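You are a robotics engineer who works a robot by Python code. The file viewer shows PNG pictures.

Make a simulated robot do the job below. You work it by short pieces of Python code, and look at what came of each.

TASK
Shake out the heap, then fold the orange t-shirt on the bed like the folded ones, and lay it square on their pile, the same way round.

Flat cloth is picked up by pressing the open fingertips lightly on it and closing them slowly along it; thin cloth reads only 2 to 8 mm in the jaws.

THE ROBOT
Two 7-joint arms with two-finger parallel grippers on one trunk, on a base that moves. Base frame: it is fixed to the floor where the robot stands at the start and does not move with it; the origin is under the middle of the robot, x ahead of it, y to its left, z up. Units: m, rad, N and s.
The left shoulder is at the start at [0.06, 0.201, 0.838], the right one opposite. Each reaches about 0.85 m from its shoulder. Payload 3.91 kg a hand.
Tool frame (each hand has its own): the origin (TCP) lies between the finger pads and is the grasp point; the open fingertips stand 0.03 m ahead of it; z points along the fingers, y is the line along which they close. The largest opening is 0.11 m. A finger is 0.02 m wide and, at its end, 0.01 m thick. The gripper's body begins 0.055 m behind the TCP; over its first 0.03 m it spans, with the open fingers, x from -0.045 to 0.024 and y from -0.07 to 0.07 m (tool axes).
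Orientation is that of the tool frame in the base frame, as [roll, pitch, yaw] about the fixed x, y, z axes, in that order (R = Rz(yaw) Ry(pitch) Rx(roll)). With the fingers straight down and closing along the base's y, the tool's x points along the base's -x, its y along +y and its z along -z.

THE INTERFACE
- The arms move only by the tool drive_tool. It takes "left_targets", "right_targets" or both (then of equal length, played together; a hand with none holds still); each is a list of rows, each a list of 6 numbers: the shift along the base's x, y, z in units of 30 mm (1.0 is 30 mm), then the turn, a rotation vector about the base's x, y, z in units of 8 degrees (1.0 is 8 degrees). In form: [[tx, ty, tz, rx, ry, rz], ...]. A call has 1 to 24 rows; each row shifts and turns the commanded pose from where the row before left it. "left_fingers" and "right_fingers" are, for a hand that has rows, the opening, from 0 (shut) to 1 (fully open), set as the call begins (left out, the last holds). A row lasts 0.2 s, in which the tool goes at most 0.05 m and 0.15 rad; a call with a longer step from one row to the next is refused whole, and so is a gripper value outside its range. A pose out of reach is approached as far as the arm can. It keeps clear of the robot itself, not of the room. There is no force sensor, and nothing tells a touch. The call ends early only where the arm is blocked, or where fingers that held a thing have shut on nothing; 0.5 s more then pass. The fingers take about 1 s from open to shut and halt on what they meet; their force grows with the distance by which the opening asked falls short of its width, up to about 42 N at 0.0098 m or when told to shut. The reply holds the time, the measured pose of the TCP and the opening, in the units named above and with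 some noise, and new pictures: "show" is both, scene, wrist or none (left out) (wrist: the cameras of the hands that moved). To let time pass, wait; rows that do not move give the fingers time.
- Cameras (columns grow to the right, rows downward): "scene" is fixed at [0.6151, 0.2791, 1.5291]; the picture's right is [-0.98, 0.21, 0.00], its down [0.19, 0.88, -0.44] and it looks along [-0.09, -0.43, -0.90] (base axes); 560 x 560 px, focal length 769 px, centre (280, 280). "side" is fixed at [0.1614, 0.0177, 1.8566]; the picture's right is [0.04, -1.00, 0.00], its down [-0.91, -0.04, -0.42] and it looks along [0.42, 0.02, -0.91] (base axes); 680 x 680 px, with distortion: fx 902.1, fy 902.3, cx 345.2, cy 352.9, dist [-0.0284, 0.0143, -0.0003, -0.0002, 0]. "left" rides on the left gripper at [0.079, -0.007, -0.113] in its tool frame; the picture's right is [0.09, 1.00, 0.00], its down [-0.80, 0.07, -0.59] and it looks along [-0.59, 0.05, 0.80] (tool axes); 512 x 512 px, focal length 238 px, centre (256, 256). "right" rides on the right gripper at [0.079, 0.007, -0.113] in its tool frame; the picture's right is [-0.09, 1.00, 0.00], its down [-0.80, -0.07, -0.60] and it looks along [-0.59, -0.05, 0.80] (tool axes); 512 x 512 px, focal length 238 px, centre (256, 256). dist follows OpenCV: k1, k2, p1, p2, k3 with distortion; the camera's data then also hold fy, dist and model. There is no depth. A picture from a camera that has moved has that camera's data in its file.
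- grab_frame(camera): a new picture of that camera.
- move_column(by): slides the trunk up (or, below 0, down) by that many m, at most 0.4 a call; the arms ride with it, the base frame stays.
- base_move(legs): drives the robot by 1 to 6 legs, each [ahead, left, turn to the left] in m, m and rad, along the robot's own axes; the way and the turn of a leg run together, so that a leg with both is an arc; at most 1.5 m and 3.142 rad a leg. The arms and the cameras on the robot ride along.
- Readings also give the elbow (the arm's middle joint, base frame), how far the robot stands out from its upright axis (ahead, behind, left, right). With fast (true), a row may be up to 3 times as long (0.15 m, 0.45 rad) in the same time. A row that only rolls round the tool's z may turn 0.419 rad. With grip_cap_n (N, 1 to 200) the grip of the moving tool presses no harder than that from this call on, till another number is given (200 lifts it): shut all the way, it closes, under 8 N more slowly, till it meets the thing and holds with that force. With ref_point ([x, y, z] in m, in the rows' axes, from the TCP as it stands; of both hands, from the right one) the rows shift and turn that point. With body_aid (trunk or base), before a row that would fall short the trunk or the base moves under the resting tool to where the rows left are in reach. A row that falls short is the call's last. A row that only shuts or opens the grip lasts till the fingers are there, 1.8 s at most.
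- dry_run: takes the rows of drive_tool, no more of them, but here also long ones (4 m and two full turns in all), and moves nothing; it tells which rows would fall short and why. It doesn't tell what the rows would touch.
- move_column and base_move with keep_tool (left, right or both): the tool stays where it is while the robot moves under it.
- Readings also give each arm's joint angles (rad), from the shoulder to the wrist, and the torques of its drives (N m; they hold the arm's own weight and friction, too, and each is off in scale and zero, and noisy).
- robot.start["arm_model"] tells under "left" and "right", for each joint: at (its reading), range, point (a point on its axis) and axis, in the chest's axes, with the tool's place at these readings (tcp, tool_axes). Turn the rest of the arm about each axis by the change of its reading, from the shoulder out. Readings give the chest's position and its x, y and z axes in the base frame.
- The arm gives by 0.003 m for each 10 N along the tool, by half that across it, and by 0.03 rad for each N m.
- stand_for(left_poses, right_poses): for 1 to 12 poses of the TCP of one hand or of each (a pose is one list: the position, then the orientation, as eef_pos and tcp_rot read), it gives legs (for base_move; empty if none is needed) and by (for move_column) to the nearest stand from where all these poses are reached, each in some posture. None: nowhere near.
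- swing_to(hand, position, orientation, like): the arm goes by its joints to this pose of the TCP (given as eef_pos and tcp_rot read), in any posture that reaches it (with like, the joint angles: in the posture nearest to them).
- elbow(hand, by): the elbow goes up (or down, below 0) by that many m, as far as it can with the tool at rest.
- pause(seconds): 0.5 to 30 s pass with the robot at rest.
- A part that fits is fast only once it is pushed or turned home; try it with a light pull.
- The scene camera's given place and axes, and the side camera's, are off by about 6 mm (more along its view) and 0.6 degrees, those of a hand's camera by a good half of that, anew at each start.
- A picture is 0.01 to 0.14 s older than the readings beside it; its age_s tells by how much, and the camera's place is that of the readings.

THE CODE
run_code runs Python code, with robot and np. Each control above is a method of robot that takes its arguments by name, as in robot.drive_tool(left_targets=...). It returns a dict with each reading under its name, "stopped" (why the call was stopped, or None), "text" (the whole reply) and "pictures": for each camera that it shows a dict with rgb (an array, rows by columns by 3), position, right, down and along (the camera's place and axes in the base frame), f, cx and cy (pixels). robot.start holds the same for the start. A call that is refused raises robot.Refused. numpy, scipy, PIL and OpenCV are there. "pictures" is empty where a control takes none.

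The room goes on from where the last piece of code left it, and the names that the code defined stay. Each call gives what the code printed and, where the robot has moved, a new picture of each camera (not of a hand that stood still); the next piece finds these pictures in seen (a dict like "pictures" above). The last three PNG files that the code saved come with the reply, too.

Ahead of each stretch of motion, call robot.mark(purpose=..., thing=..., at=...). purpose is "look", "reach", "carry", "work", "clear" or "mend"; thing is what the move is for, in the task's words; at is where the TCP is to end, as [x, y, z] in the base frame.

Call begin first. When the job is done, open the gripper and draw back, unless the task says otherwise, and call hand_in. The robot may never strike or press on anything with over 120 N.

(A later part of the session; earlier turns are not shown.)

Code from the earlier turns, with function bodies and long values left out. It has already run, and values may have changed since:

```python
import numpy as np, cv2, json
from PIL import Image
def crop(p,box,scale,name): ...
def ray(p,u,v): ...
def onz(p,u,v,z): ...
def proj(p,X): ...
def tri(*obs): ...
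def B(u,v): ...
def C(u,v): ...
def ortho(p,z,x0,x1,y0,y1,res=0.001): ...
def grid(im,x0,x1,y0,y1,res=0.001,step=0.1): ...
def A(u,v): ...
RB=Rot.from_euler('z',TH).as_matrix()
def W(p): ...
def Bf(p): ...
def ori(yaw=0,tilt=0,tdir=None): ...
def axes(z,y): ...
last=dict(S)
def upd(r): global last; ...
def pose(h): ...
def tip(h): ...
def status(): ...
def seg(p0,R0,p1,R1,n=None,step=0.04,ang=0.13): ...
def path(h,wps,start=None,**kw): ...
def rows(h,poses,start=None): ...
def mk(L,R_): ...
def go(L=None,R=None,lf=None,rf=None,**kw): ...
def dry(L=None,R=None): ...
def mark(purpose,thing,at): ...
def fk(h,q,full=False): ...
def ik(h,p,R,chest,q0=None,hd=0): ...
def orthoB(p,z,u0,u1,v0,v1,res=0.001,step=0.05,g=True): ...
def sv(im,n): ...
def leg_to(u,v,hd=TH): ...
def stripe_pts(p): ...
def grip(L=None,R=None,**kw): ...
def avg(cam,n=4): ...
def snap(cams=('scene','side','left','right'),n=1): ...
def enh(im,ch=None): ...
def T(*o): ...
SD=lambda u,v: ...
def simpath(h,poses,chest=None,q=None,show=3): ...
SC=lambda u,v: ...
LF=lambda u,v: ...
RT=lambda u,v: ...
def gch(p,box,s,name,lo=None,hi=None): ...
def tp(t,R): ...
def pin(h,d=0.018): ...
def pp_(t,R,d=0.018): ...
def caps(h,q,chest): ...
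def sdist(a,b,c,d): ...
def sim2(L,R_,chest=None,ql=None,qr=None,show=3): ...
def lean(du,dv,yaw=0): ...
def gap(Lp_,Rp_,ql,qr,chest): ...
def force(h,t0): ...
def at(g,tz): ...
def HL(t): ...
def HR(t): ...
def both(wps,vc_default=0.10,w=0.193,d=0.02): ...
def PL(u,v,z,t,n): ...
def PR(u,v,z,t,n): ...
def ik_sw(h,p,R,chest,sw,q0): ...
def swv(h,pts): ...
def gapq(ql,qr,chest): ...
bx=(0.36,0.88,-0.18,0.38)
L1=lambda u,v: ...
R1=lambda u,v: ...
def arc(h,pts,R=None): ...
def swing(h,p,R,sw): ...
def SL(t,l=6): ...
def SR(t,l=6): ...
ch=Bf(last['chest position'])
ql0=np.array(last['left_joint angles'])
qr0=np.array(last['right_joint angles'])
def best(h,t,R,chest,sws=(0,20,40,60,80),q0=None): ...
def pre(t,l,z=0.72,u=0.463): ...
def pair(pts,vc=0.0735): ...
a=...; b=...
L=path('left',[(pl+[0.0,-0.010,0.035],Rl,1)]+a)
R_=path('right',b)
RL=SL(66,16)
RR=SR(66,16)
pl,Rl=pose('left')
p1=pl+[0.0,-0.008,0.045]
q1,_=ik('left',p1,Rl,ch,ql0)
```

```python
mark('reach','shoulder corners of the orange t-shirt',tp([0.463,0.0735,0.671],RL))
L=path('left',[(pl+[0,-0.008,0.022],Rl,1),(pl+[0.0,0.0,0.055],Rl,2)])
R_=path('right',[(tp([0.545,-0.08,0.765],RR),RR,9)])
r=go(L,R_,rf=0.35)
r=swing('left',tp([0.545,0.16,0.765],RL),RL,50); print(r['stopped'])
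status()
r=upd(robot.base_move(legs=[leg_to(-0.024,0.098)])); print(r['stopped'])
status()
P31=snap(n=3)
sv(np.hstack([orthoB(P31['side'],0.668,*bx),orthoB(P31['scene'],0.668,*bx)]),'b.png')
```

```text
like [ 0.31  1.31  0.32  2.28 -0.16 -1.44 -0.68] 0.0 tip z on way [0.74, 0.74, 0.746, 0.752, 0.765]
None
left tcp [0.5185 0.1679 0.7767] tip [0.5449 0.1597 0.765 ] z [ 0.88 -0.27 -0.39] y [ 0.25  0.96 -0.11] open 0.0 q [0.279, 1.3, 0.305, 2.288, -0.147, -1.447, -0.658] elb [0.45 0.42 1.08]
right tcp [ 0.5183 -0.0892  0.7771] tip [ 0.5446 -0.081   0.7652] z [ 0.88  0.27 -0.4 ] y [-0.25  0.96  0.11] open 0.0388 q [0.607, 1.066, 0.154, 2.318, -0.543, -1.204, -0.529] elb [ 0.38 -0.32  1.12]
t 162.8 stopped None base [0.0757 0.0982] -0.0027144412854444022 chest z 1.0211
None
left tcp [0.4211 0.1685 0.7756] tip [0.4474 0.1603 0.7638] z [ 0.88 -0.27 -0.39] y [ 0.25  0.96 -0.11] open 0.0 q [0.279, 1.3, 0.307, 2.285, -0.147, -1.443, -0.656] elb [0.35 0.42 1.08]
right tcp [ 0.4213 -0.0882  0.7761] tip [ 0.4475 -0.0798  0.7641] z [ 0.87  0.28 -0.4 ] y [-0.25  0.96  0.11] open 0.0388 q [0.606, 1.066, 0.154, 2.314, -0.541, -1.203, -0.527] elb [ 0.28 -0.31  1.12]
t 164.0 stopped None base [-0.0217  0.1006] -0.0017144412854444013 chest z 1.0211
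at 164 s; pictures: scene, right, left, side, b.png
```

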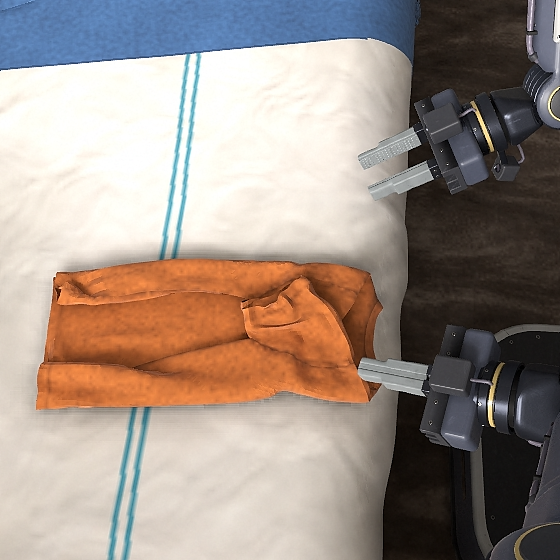

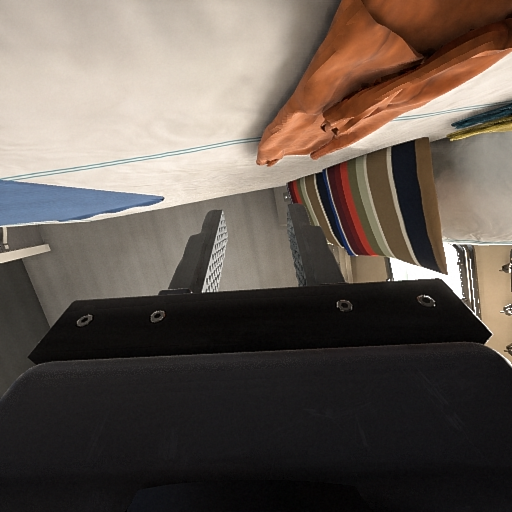

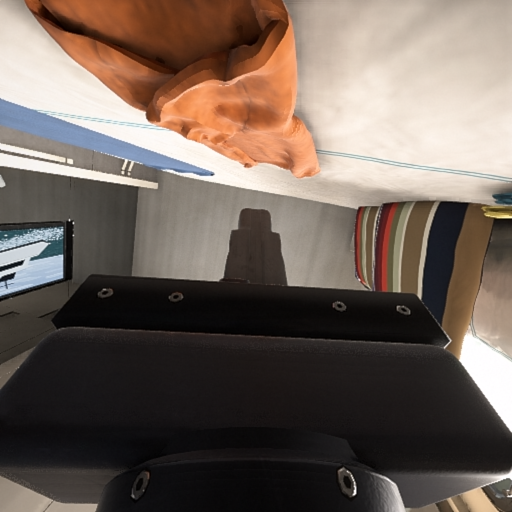

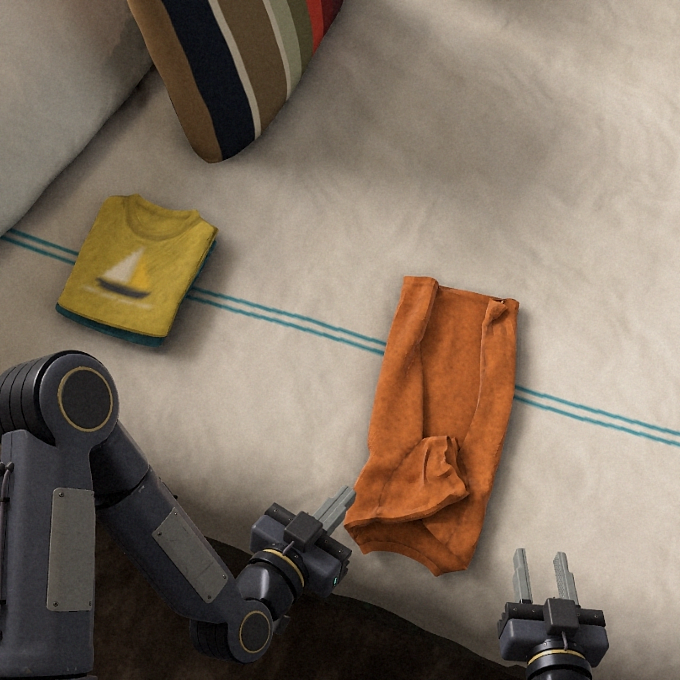

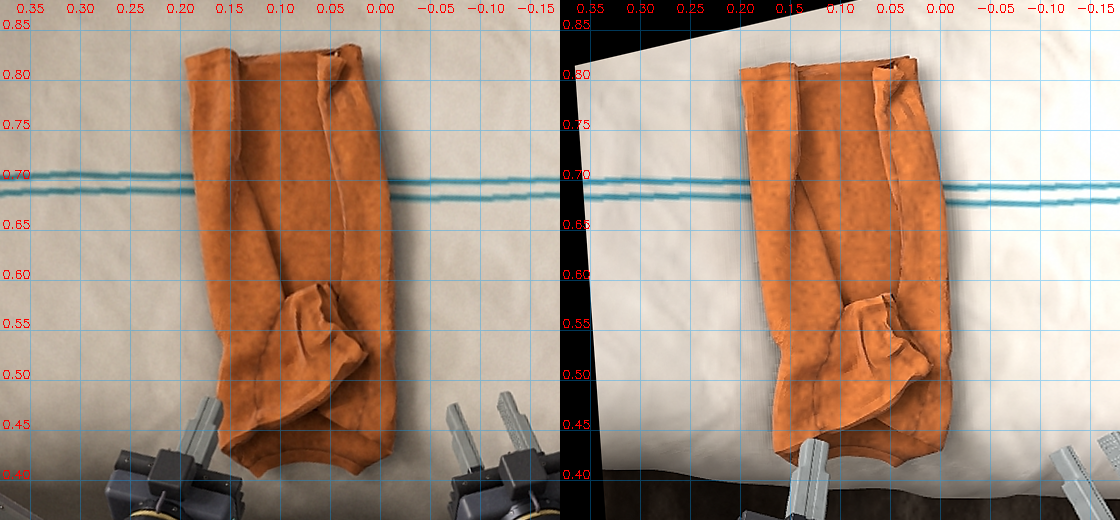

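```python
def overlay(p,box,scale,pts):
    im=np.array(Image.fromarray(p['rgb']).crop(box).resize((int((box[2]-box[0])*scale),int((box[3]-box[1])*scale)),Image.BICUBIC))
    for X in pts:
        u,v=proj(p,W(X)[None] if np.ndim(X)==1 else X).reshape(-1)[:2]
        cv2.circle(im,(int(round((u+0.5-box[0])*scale)),int(round((v+0.5-box[1])*scale))),3,(0,255,0),-1)
    return im
def fpts(h):
    p,R=pose(h); o=last[h+'_opening']/2
    return [p+R@np.array([x,s*(o+0.005),0.03]) for s in(-1,1) for x in (-0.01,0.01)]
pts=fpts('left')+fpts('right')
sv(overlay(P31['side'],(300,440,600,620),4,pts),'a.png')
sv(overlay(P31['scene'],(260,130,460,430),4,pts),'b.png')
sv(np.hstack([orthoB(P31[c],0.666,0.38,0.56,-0.06,0.22,res=0.0005,step=0.02) for c in ('side','scene')]),'c.png')
```

```text
at 164 s; pictures: a.png, b.png, c.png
```

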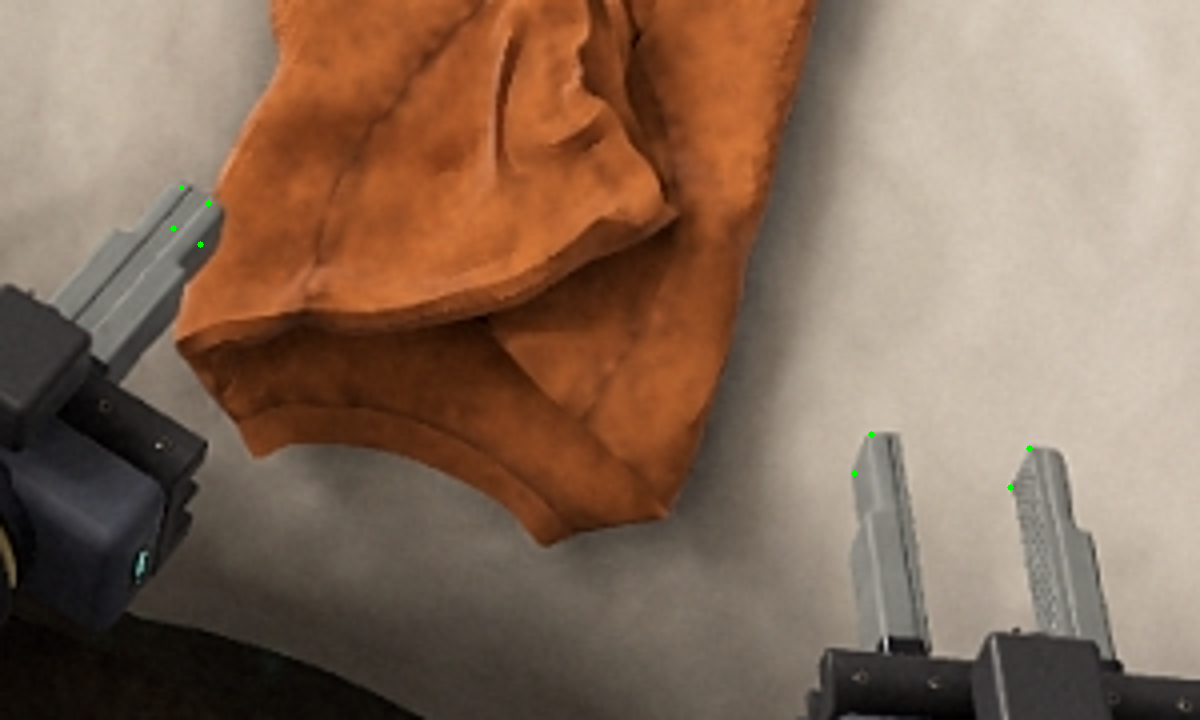

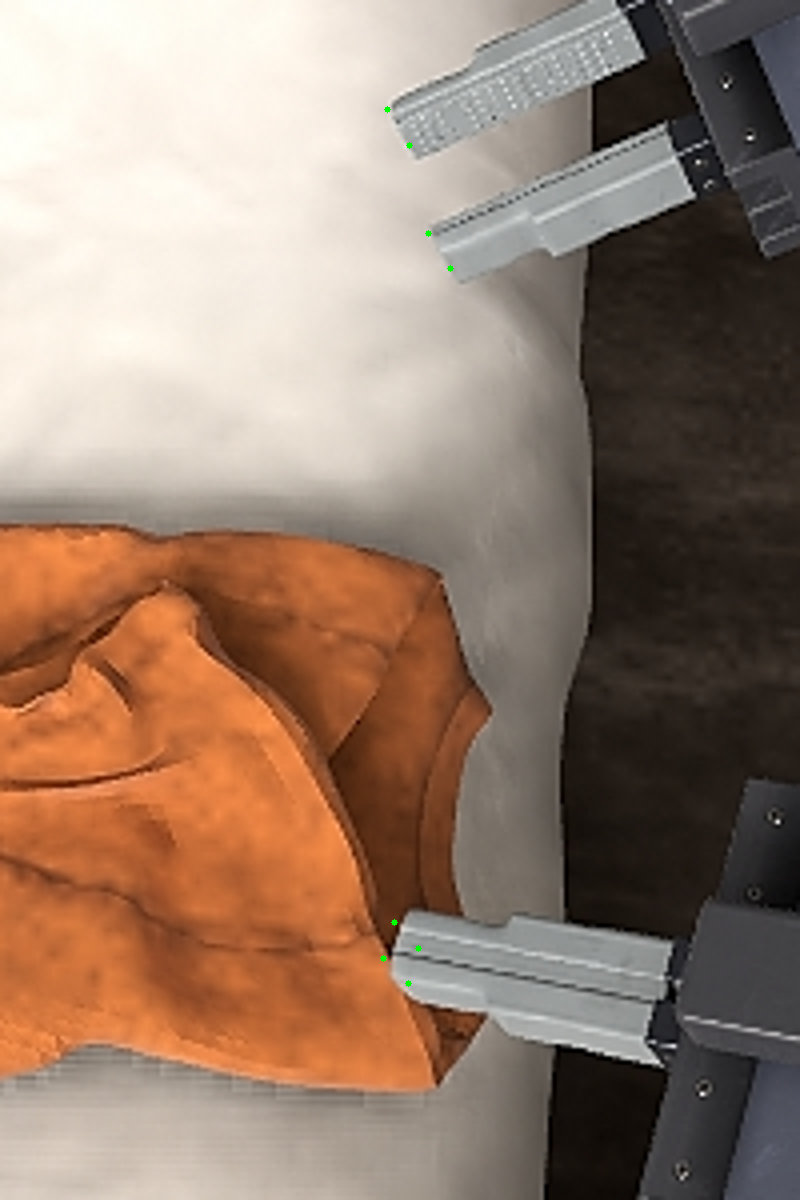

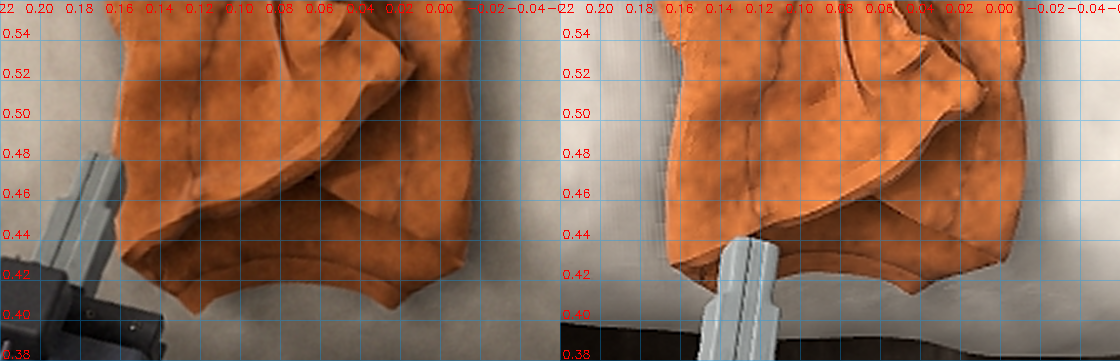

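```python
vc=0.077
mark('reach','shoulder corners of the orange t-shirt',tp([0.466,vc,0.671],RL))
a,b=pair([(0.462,0.078,0.715,66,16,4),(0.466,0.076,0.688,66,16,2)],vc)
L=path('left',a);R_=path('right',b)
d=dry(L,R_)
if 'every row' in d['text']:
    r=go(L,R_,lf=0.35,rf=0.35); status()
    tl0=np.array(last['left_joint torques']); tr0=np.array(last['right_joint torques'])
    P32=snap(n=3)
    sv(overlay(P32['side'],(300,460,560,640),4,fpts('left')+fpts('right')),'a.png')
    sv(overlay(P32['scene'],(280,200,480,440),4,fpts('left')+fpts('right')),'b.png')
    sv(np.hstack([P32['right']['rgb'],P32['left']['rgb']])[::-1,::-1].copy(),'c.png')
```

```text
every row is in reach
left tcp [0.4382 0.1613 0.7008] tip [0.4645 0.1531 0.6891] z [ 0.88 -0.27 -0.39] y [ 0.25  0.96 -0.11] open 0.0381 q [0.288, 1.497, 0.218, 2.059, -0.253, -1.417, -0.609] elb [0.36 0.4  1.01]
right tcp [ 0.4387 -0.0067  0.7   ] tip [0.465  0.0016 0.6883] z [ 0.88  0.28 -0.39] y [-0.26  0.96  0.11] open 0.0388 q [0.452, 1.436, 0.197, 2.087, -0.398, -1.342, -0.63] elb [ 0.34 -0.25  1.01]
t 165.6 stopped None base [-0.0218  0.1005] -0.0017144412854444013 chest z 1.0212
at 166 s; pictures: scene, right, left, side, a.png, b.png, c.png
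```

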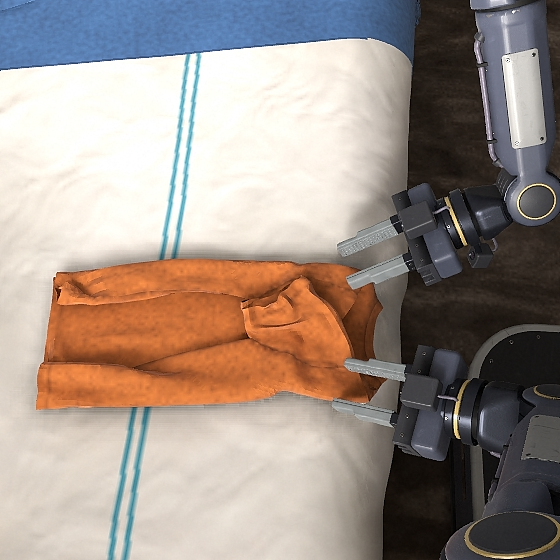

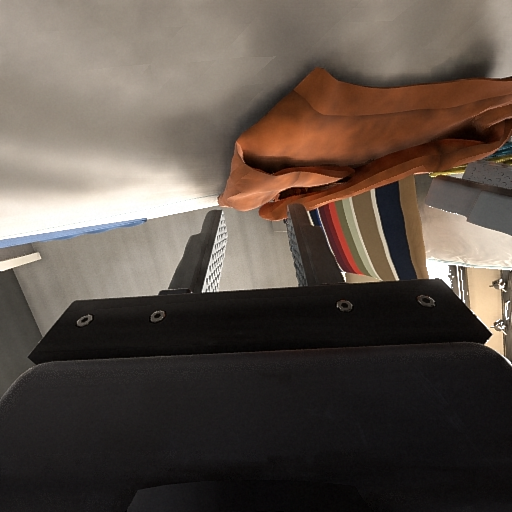

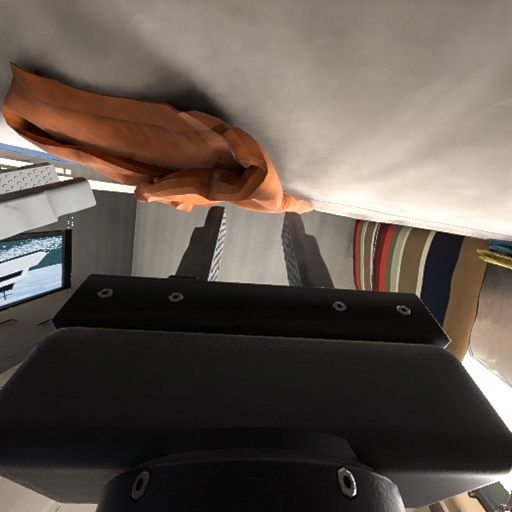

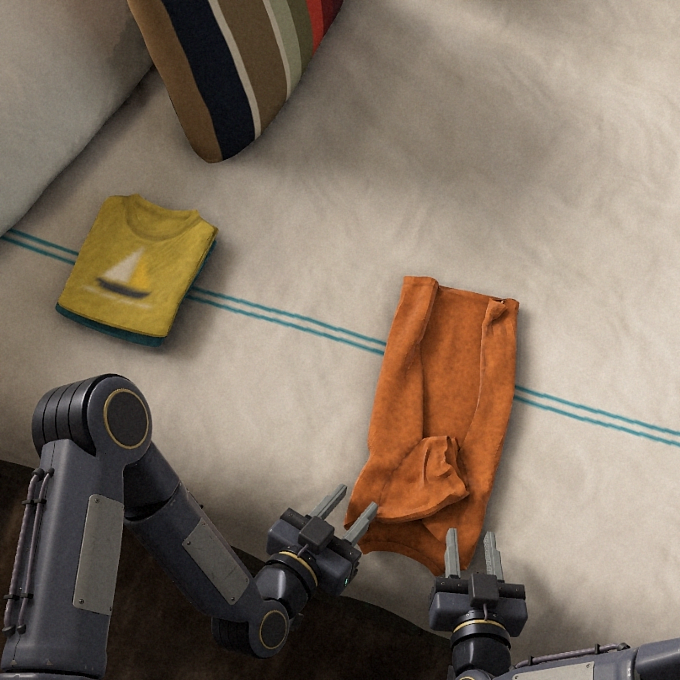

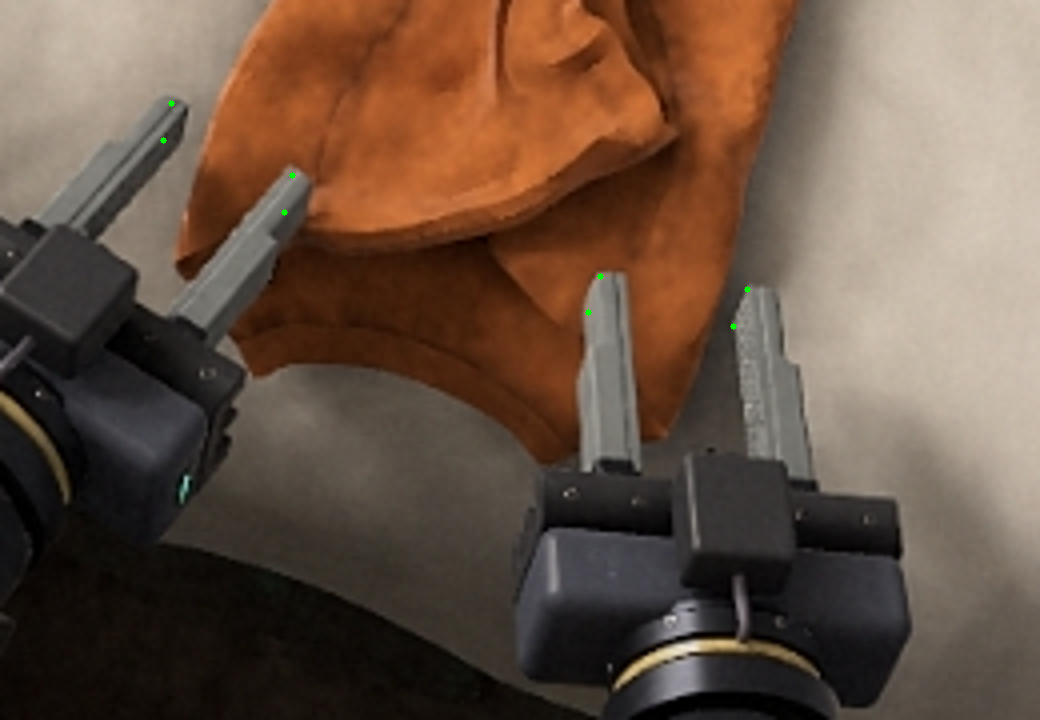

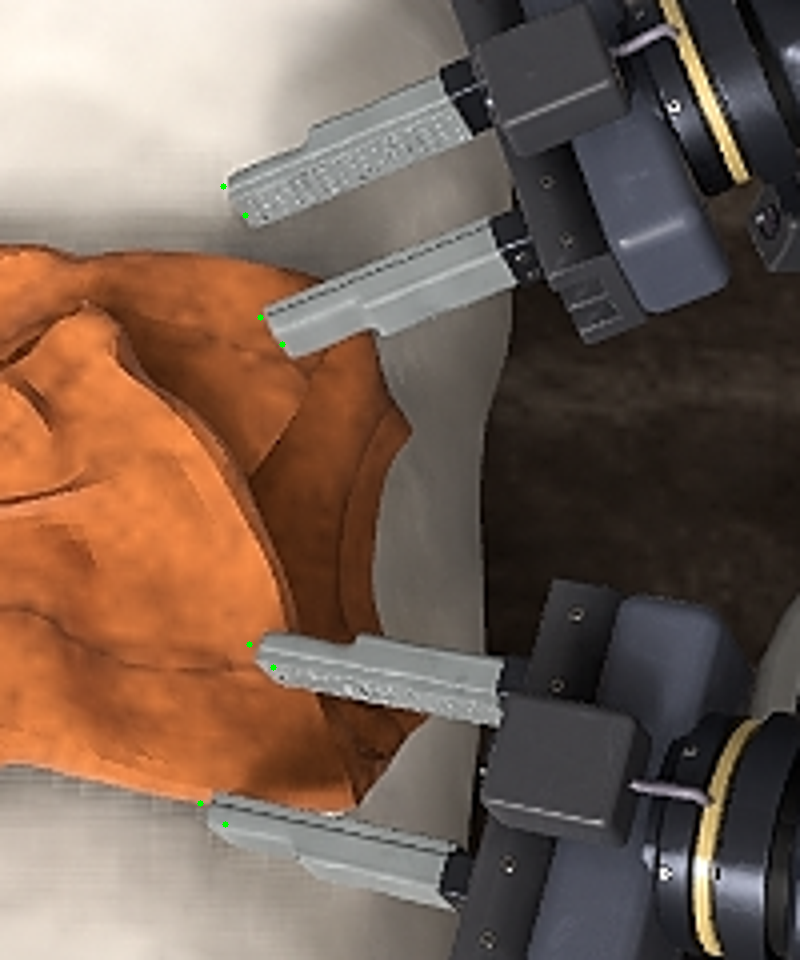

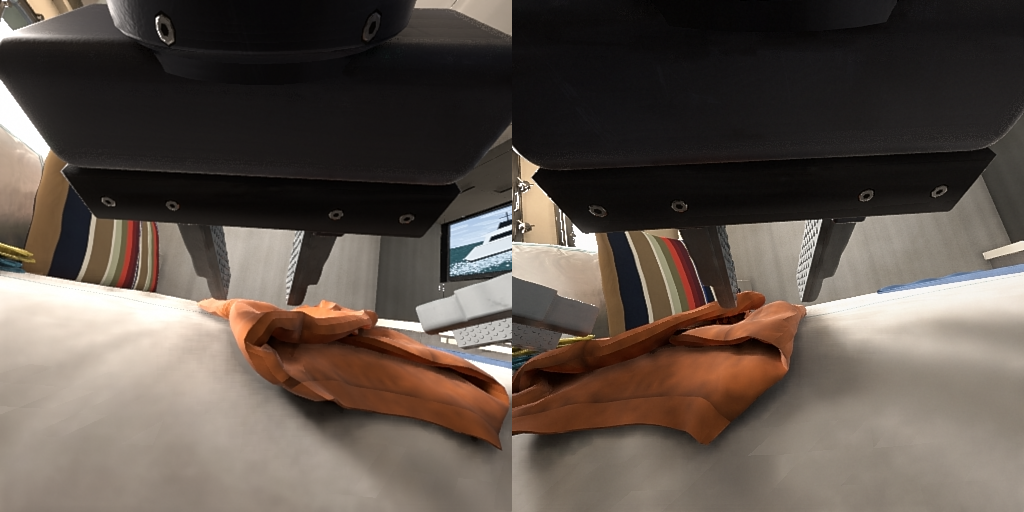

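```python
a,b=pair([(0.469,0.0765,0.676,66,16,1),(0.469,0.0765,0.671,66,16,1)],vc)
r=go(path('left',a),path('right',b)); status()
print(force('left',tl0),force('right',tr0))
P33=snap(n=2)
sv(np.hstack([P33['right']['rgb'][60:300,100:420],P33['left']['rgb'][60:300,100:420]])[::-1,::-1].repeat(2,0).repeat(2,1),'c.png')
```

```text
left tcp [0.4421 0.1614 0.682 ] tip [0.4684 0.153  0.6702] z [ 0.88 -0.28 -0.39] y [ 0.26  0.96 -0.11] open 0.0381 q [0.293, 1.538, 0.195, 2.002, -0.284, -1.393, -0.592] elb [0.36 0.4  1.  ]
right tcp [ 0.4423 -0.0084  0.6832] tip [ 0.4687 -0.0002  0.6715] z [ 0.88  0.27 -0.39] y [-0.25  0.96  0.12] open 0.0388 q [0.463, 1.477, 0.185, 2.035, -0.421, -1.333, -0.609] elb [ 0.34 -0.25  1.  ]
t 166.4 stopped None base [-0.0218  0.1005] -0.0017144412854444013 chest z 1.0211
[-0.5  0.3  0.9] [ 0.7  0.6 -0.8]
at 166 s; pictures: scene, right, left, side, c.png
```

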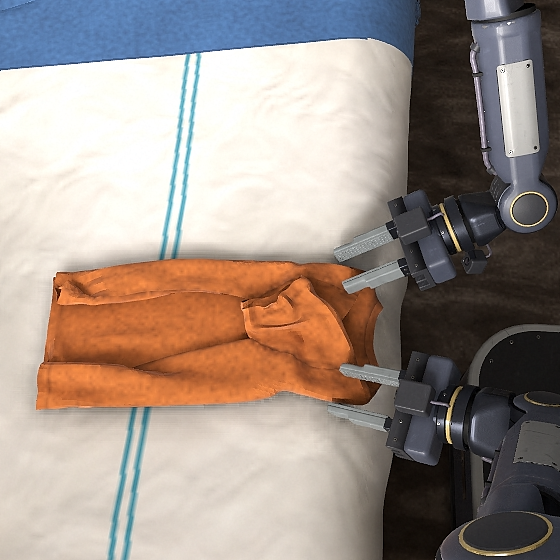

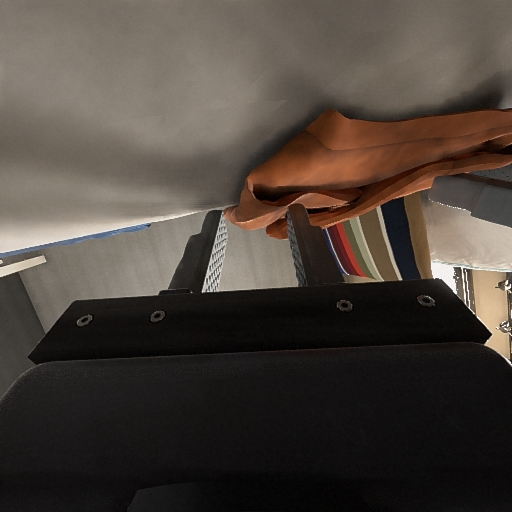

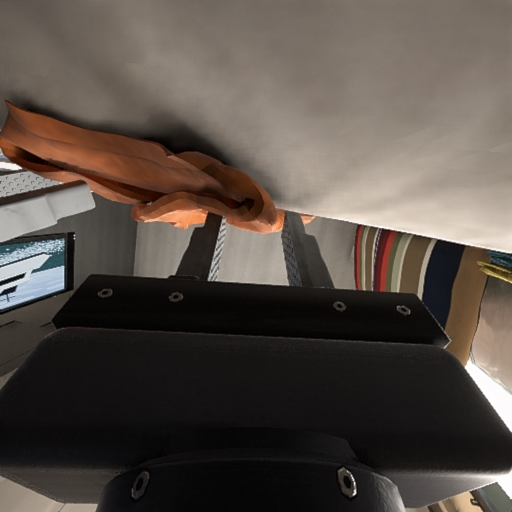

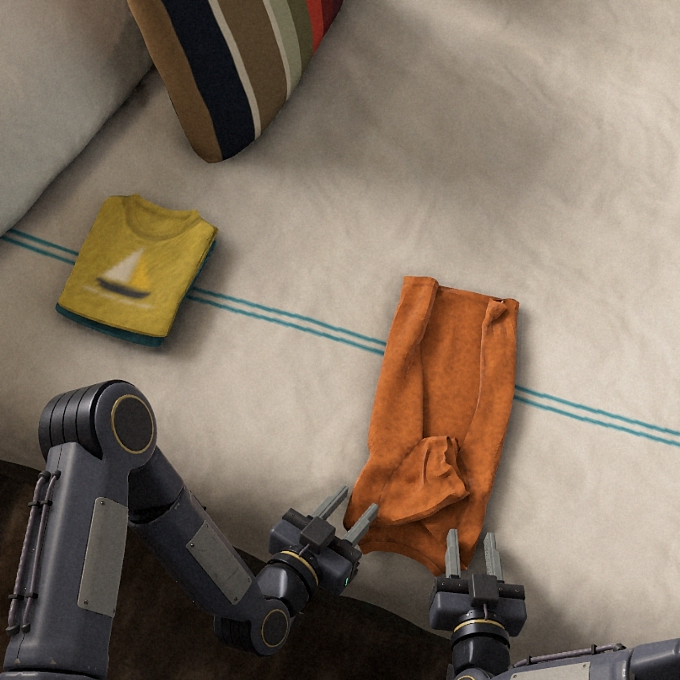

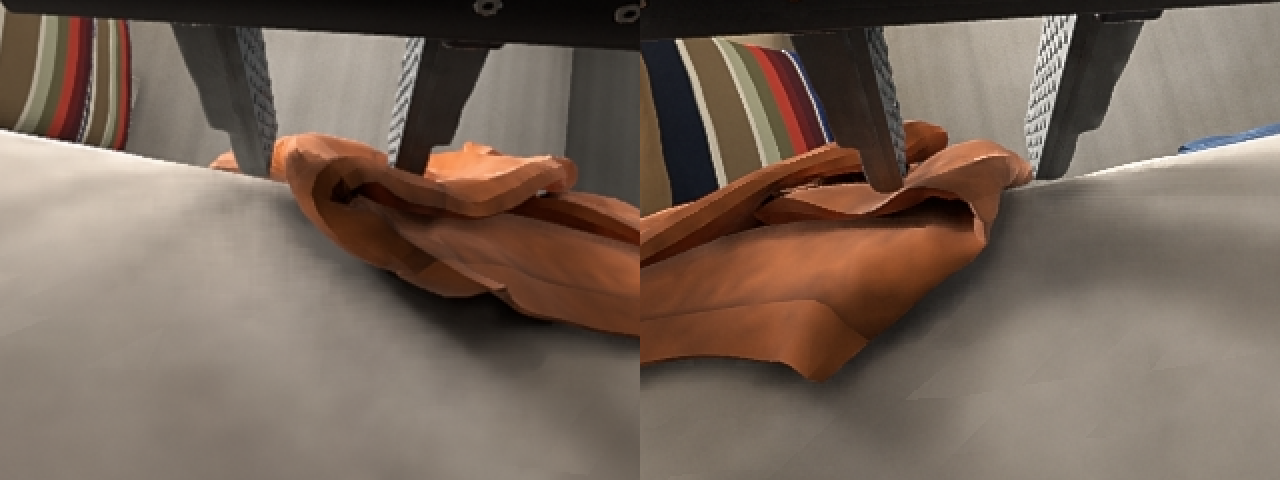

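```python
zl=zr=0.671
for i in range(4):
    fl,fr=force('left',tl0),force('right',tr0)
    dl,dr=abs(fl[2])<3.5,abs(fr[2])<3.5
    if not(dl or dr): break
    if dl: zl-=0.003
    if dr: zr-=0.003
    r=go(path('left',[(tp([0.469,vc+0.0765,zl],RL),RL,1)]) if dl else None,path('right',[(tp([0.469,vc-0.0765,zr],RR),RR,1)]) if dr else None)
    print(round(zl,4),round(zr,4),tip('left').round(4),tip('right').round(4),force('left',tl0),force('right',tr0))
P33=snap(n=2)
sv(np.hstack([P33['right']['rgb'][60:300,100:420],P33['left']['rgb'][60:300,100:420]])[::-1,::-1].repeat(2,0).repeat(2,1),'c.png')
```

```text
0.668 0.668 [0.4692 0.1539 0.6686] [0.4682 0.0005 0.6696] [-1.7  0.7  0.6] [-4.2 -3.1  8.1]
0.665 0.668 [0.4699 0.1537 0.6685] [0.4682 0.0005 0.6696] [-1.7  1.7 10.4] [-5.1 -3.   8.8]
at 168 s; pictures: scene, side, c.png
```

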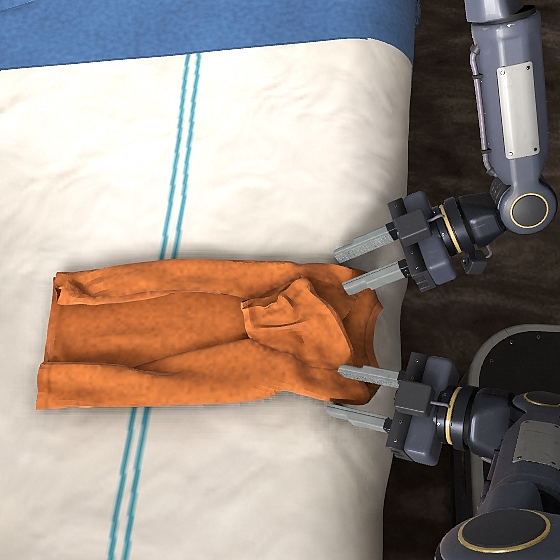

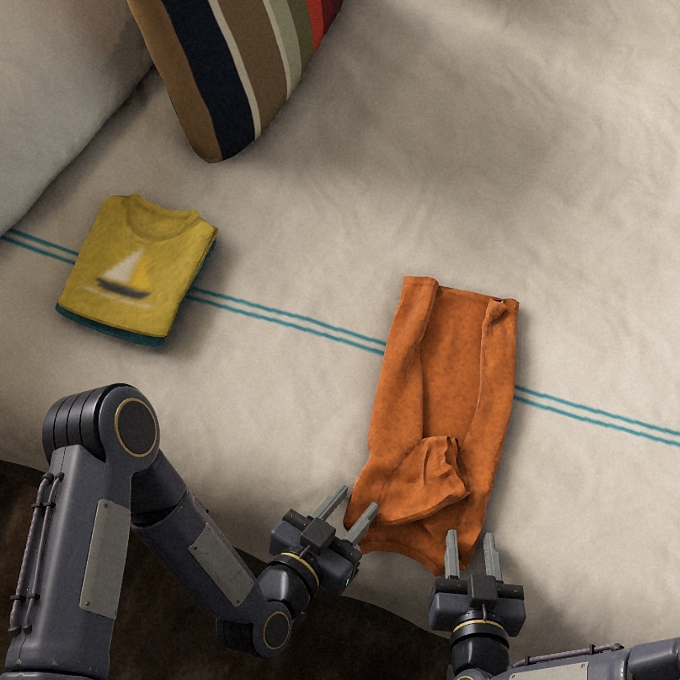

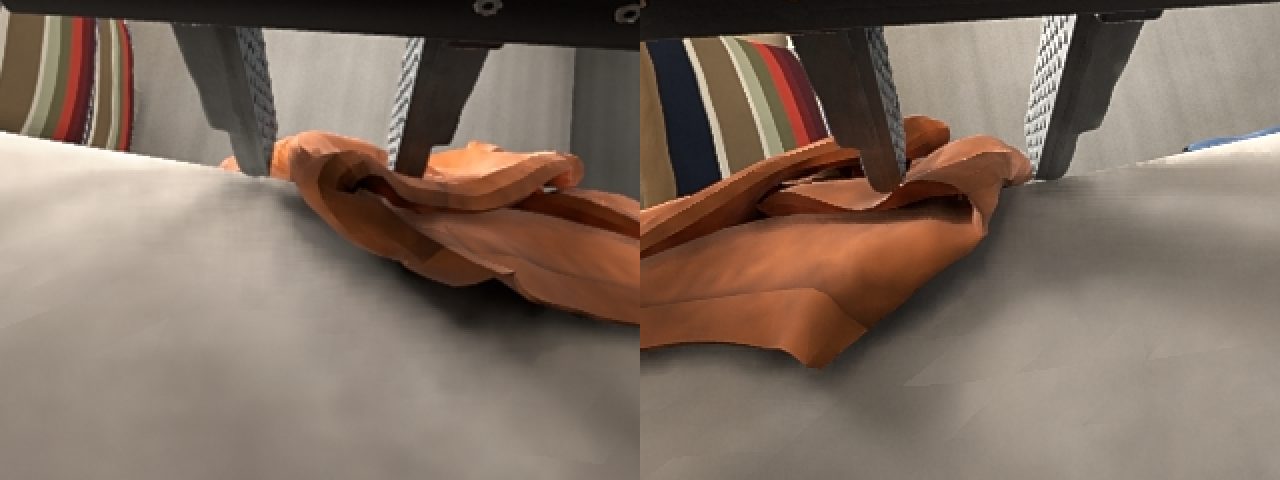

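```python
def drow(d): return [float(x) for x in (RB@np.array(d,float))/0.03]+[0.,0.,0.]
for op in (0.24,0.13,0.0):
    r=upd(robot.drive_tool(left_targets=[drow([0,-0.004,0]),[0.]*6],right_targets=[drow([0,0.004,0]),[0.]*6],left_fingers=op,right_fingers=op))
    print(op,r['stopped'],r['left_opening'],r['right_opening'],force('left',tl0),force('right',tr0))
status()
P34=snap(n=2)
sv(np.hstack([P34['right']['rgb'][60:300,100:420],P34['left']['rgb'][60:300,100:420]])[::-1,::-1].repeat(2,0).repeat(2,1),'c.png')
crop(P34['side'],(300,420,560,640),4,'a.png')
```

```text
0.24 None 0.0266 0.0269 [-1.5  9.3  9.1] [-2.3 -2.3  3.6]
0.13 None 0.0147 0.0143 [-2.6  2.9  5.9] [-1.6  0.8  2.8]
0.0 None 0.0046 0.0035 [-3.1 -0.1  6.5] [-1.3 -1.8  4.4]
left tcp [0.4418 0.1493 0.6786] tip [0.4682 0.1411 0.6671] z [ 0.88 -0.27 -0.38] y [ 0.25  0.96 -0.11] open 0.0046 q [0.272, 1.573, 0.209, 1.976, -0.267, -1.417, -0.604] elb [0.36 0.39 0.99]
right tcp [0.4422 0.0042 0.6806] tip [0.4686 0.0123 0.6689] z [ 0.88  0.27 -0.39] y [-0.25  0.96  0.11] open 0.0035 q [0.438, 1.506, 0.199, 2.019, -0.393, -1.349, -0.63] elb [ 0.34 -0.24  0.99]
t 172.1 stopped None base [-0.0218  0.1005] -0.0017144412854444013 chest z 1.0212
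at 172 s; pictures: scene, right, left, side, c.png, a.png
```

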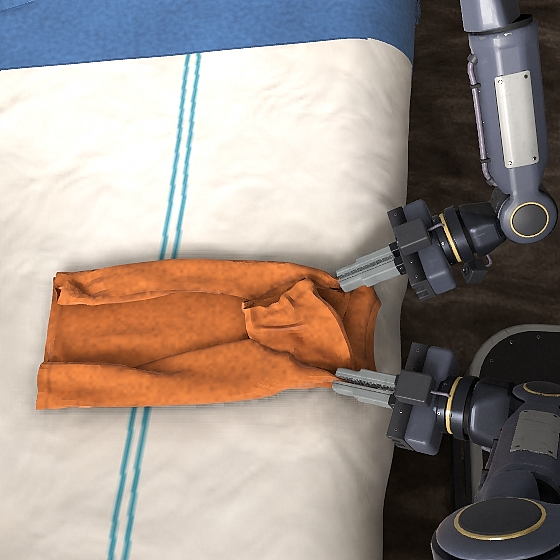

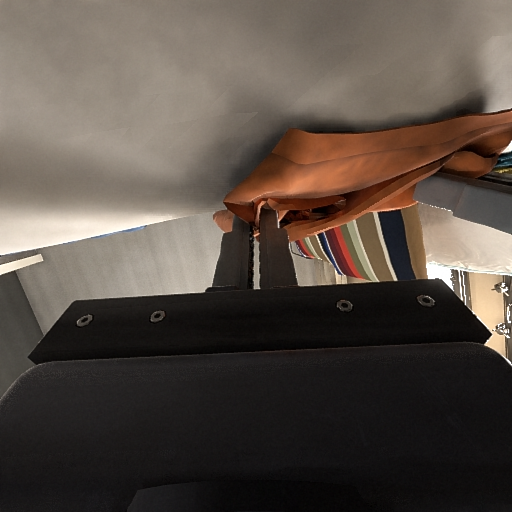

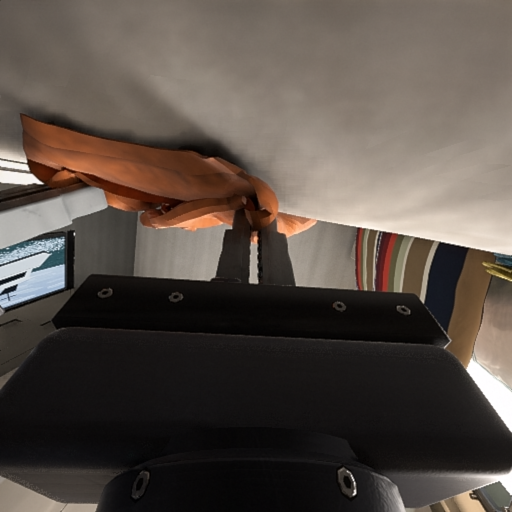

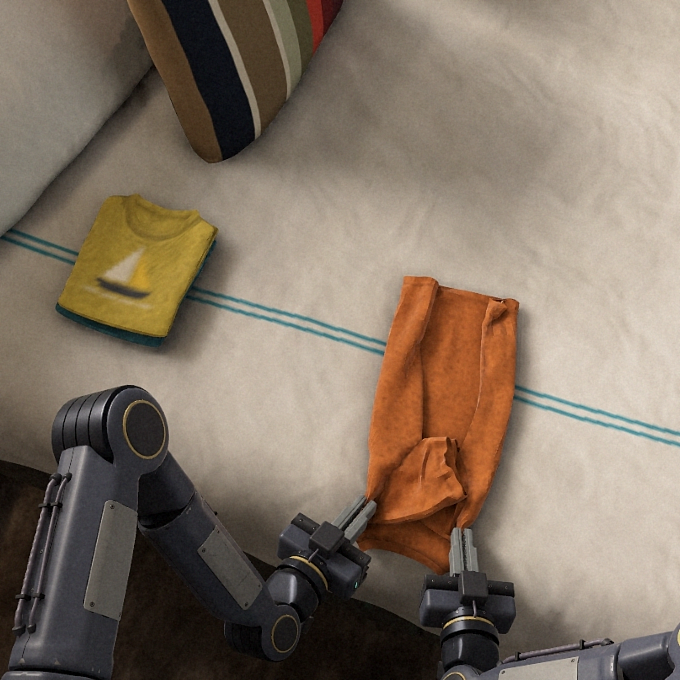

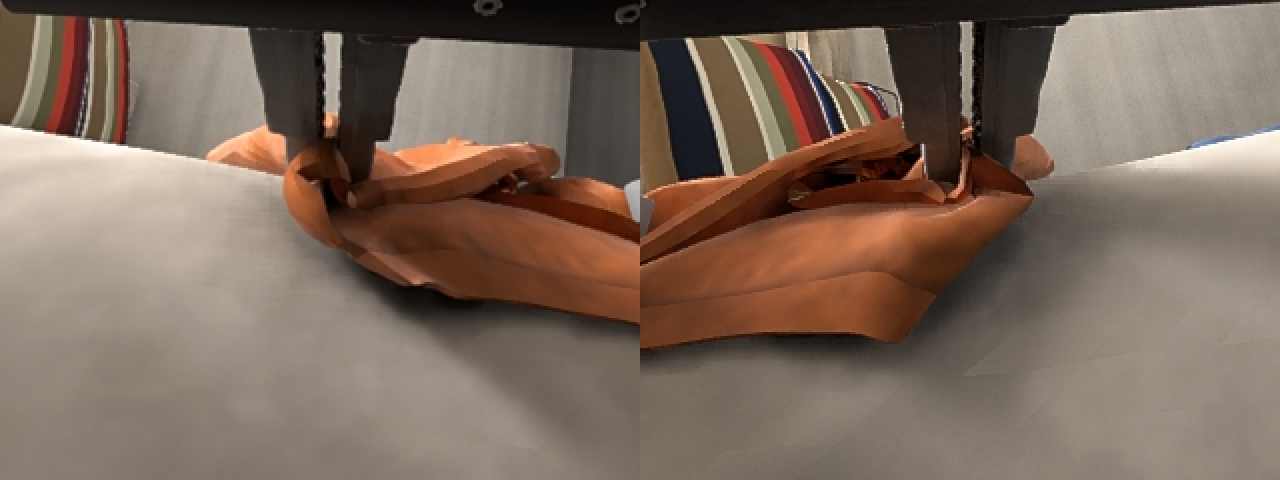

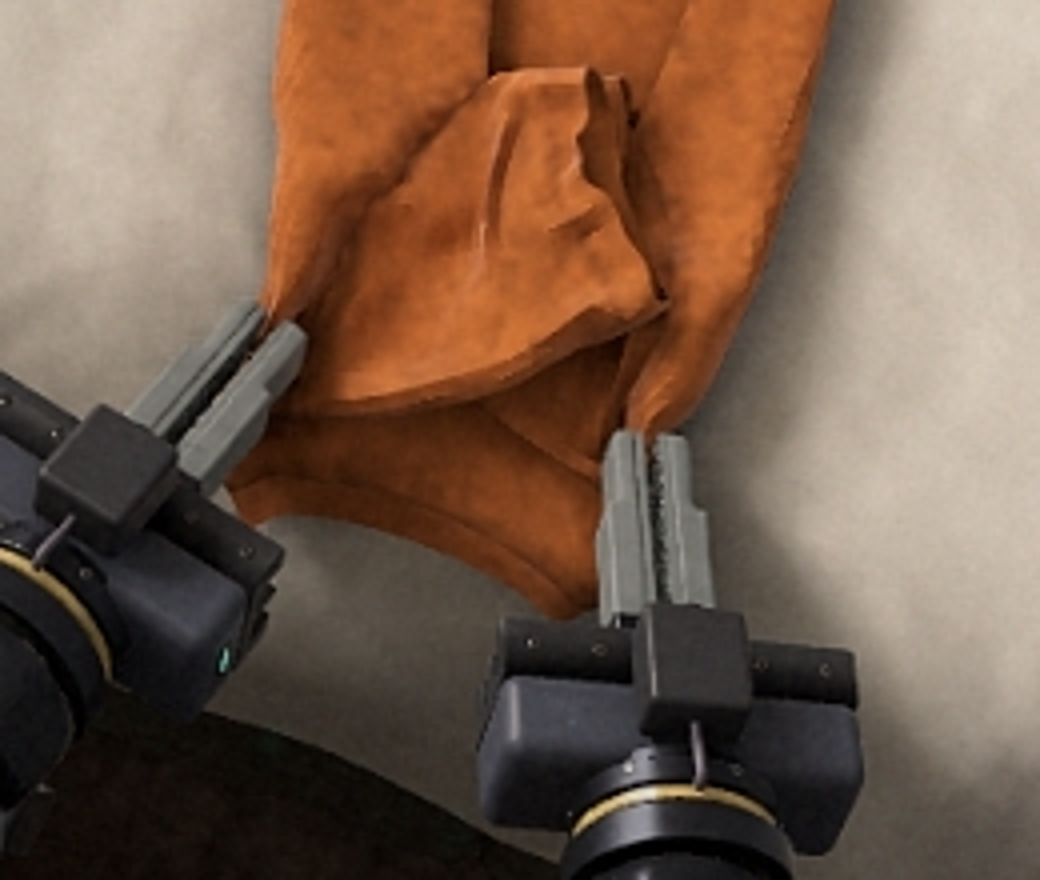

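```python
mark('work','orange t-shirt: fold the top half over',tp([0.385,0.095,0.828],SL(20,17)))
a,b=pair([(0.466,0.065,0.69,64,16,2,0.078),(0.452,0.066,0.74,55,16,3,0.086),(0.42,0.066,0.795,38,17,4,0.093),(0.385,0.066,0.828,20,17,4,0.095)])
L=path('left',a);R_=path('right',b)
d=dry(L,R_)
if 'every row' in d['text']:
    r=go(L,R_); status()
    P35=snap(n=3)
    sv(np.hstack([orthoB(P35['side'],0.668,*bx),orthoB(P35['scene'],0.668,*bx)]),'b.png')
```

```text
every row is in reach
left tcp [0.3769 0.1703 0.8526] tip [0.3865 0.1617 0.8255] z [ 0.32 -0.29 -0.9 ] y [ 0.1   0.96 -0.27] open 0.0038 q [-0.283, 0.562, -0.019, 2.248, 1.775, -0.117, -1.637] elb [0.21 0.35 1.31]
right tcp [0.3759 0.0205 0.8541] tip [0.3857 0.0293 0.8271] z [ 0.33  0.29 -0.9 ] y [-0.11  0.96  0.27] open 0.0035 q [-0.565, 0.572, -0.389, 2.264, 1.346, 0.091, -1.182] elb [ 0.19 -0.11  1.32]
t 175.6 stopped None base [-0.0218  0.1005] -0.0017144412854444013 chest z 1.0209
at 176 s; pictures: scene, right, left, side, b.png
```

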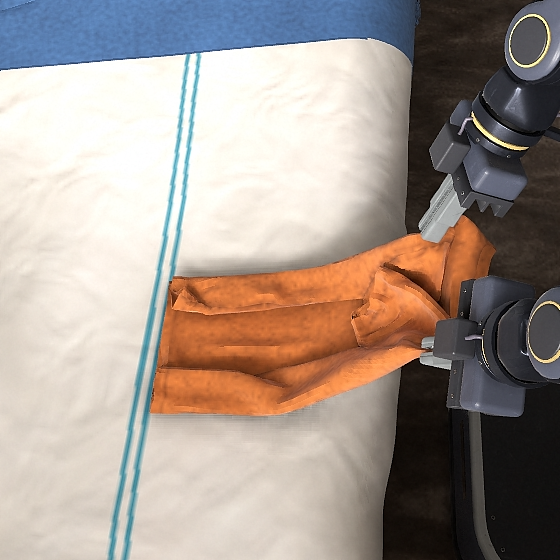

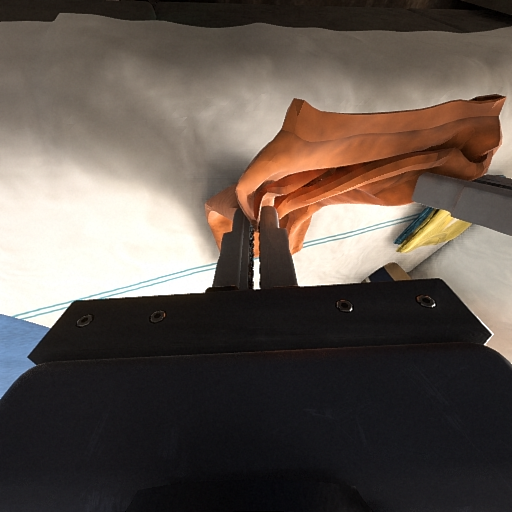

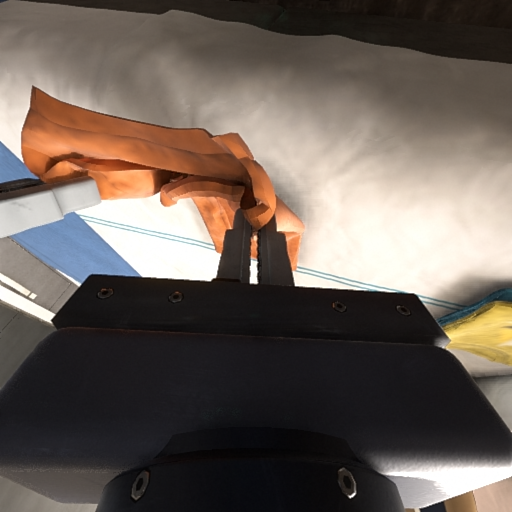

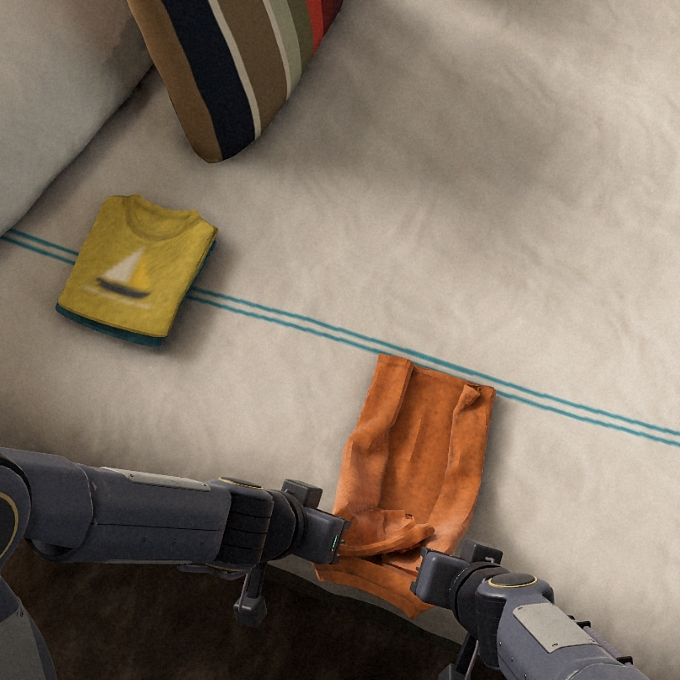

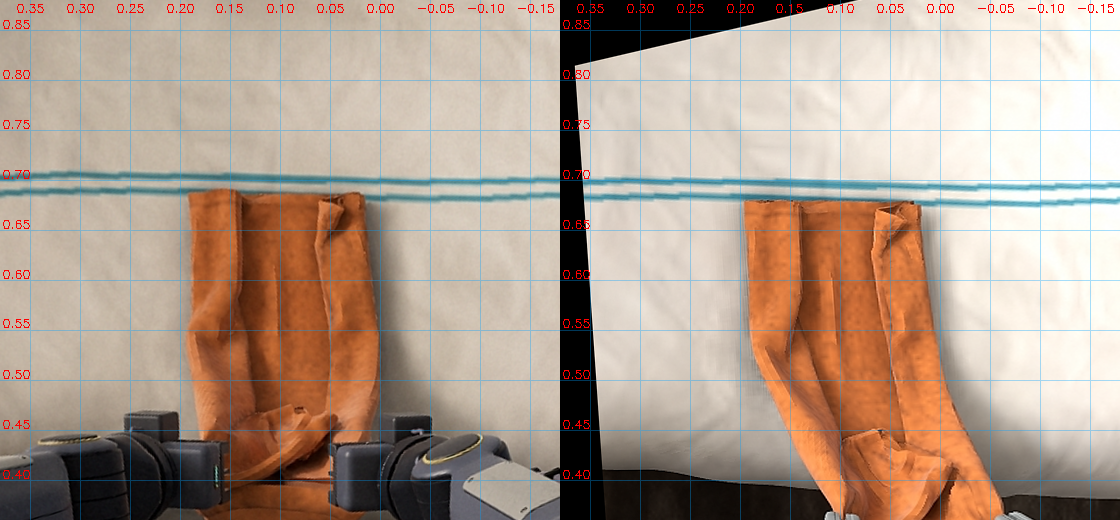

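```python
o=0.0975
a,b=pair([(0.53-o,0.066,0.805,2,18,3,0.099),(0.575-o,0.066,0.772,-15,20,3,0.102),(0.605-o,0.066,0.733,-29,21,3,0.104),(0.62-o,0.066,0.702,-38,22,3,0.105)])
d=dry(path('left',a),path('right',b))
if 'every row' in d['text']:
    mark('work','orange t-shirt: fold the top half over',tp([0.62,0.105,0.702],SL(-38,22)))
    r=upd(robot.base_move(legs=[leg_to(0.076,0.098)])); print(r['stopped']); status()
    P36=snap(n=3)
    sv(np.hstack([orthoB(P36['side'],0.668,*bx),orthoB(P36['scene'],0.668,*bx)]),'b.png')
```

```text
every row is in reach
None
left tcp [0.4736 0.1697 0.8528] tip [0.4833 0.1612 0.8257] z [ 0.32 -0.29 -0.9 ] y [ 0.09  0.96 -0.27] open 0.0038 q [-0.272, 0.56, -0.005, 2.246, 1.784, -0.124, -1.648] elb [0.31 0.35 1.31]
right tcp [0.4733 0.02   0.8542] tip [0.4829 0.0291 0.8273] z [ 0.32  0.3  -0.9 ] y [-0.11  0.95  0.28] open 0.0035 q [-0.576, 0.576, -0.407, 2.262, 1.33, 0.108, -1.164] elb [ 0.29 -0.11  1.32]
t 177.4 stopped None base [0.0785 0.0978] 0.007285558714555551 chest z 1.0209
at 178 s; pictures: scene, right, left, side, b.png
```

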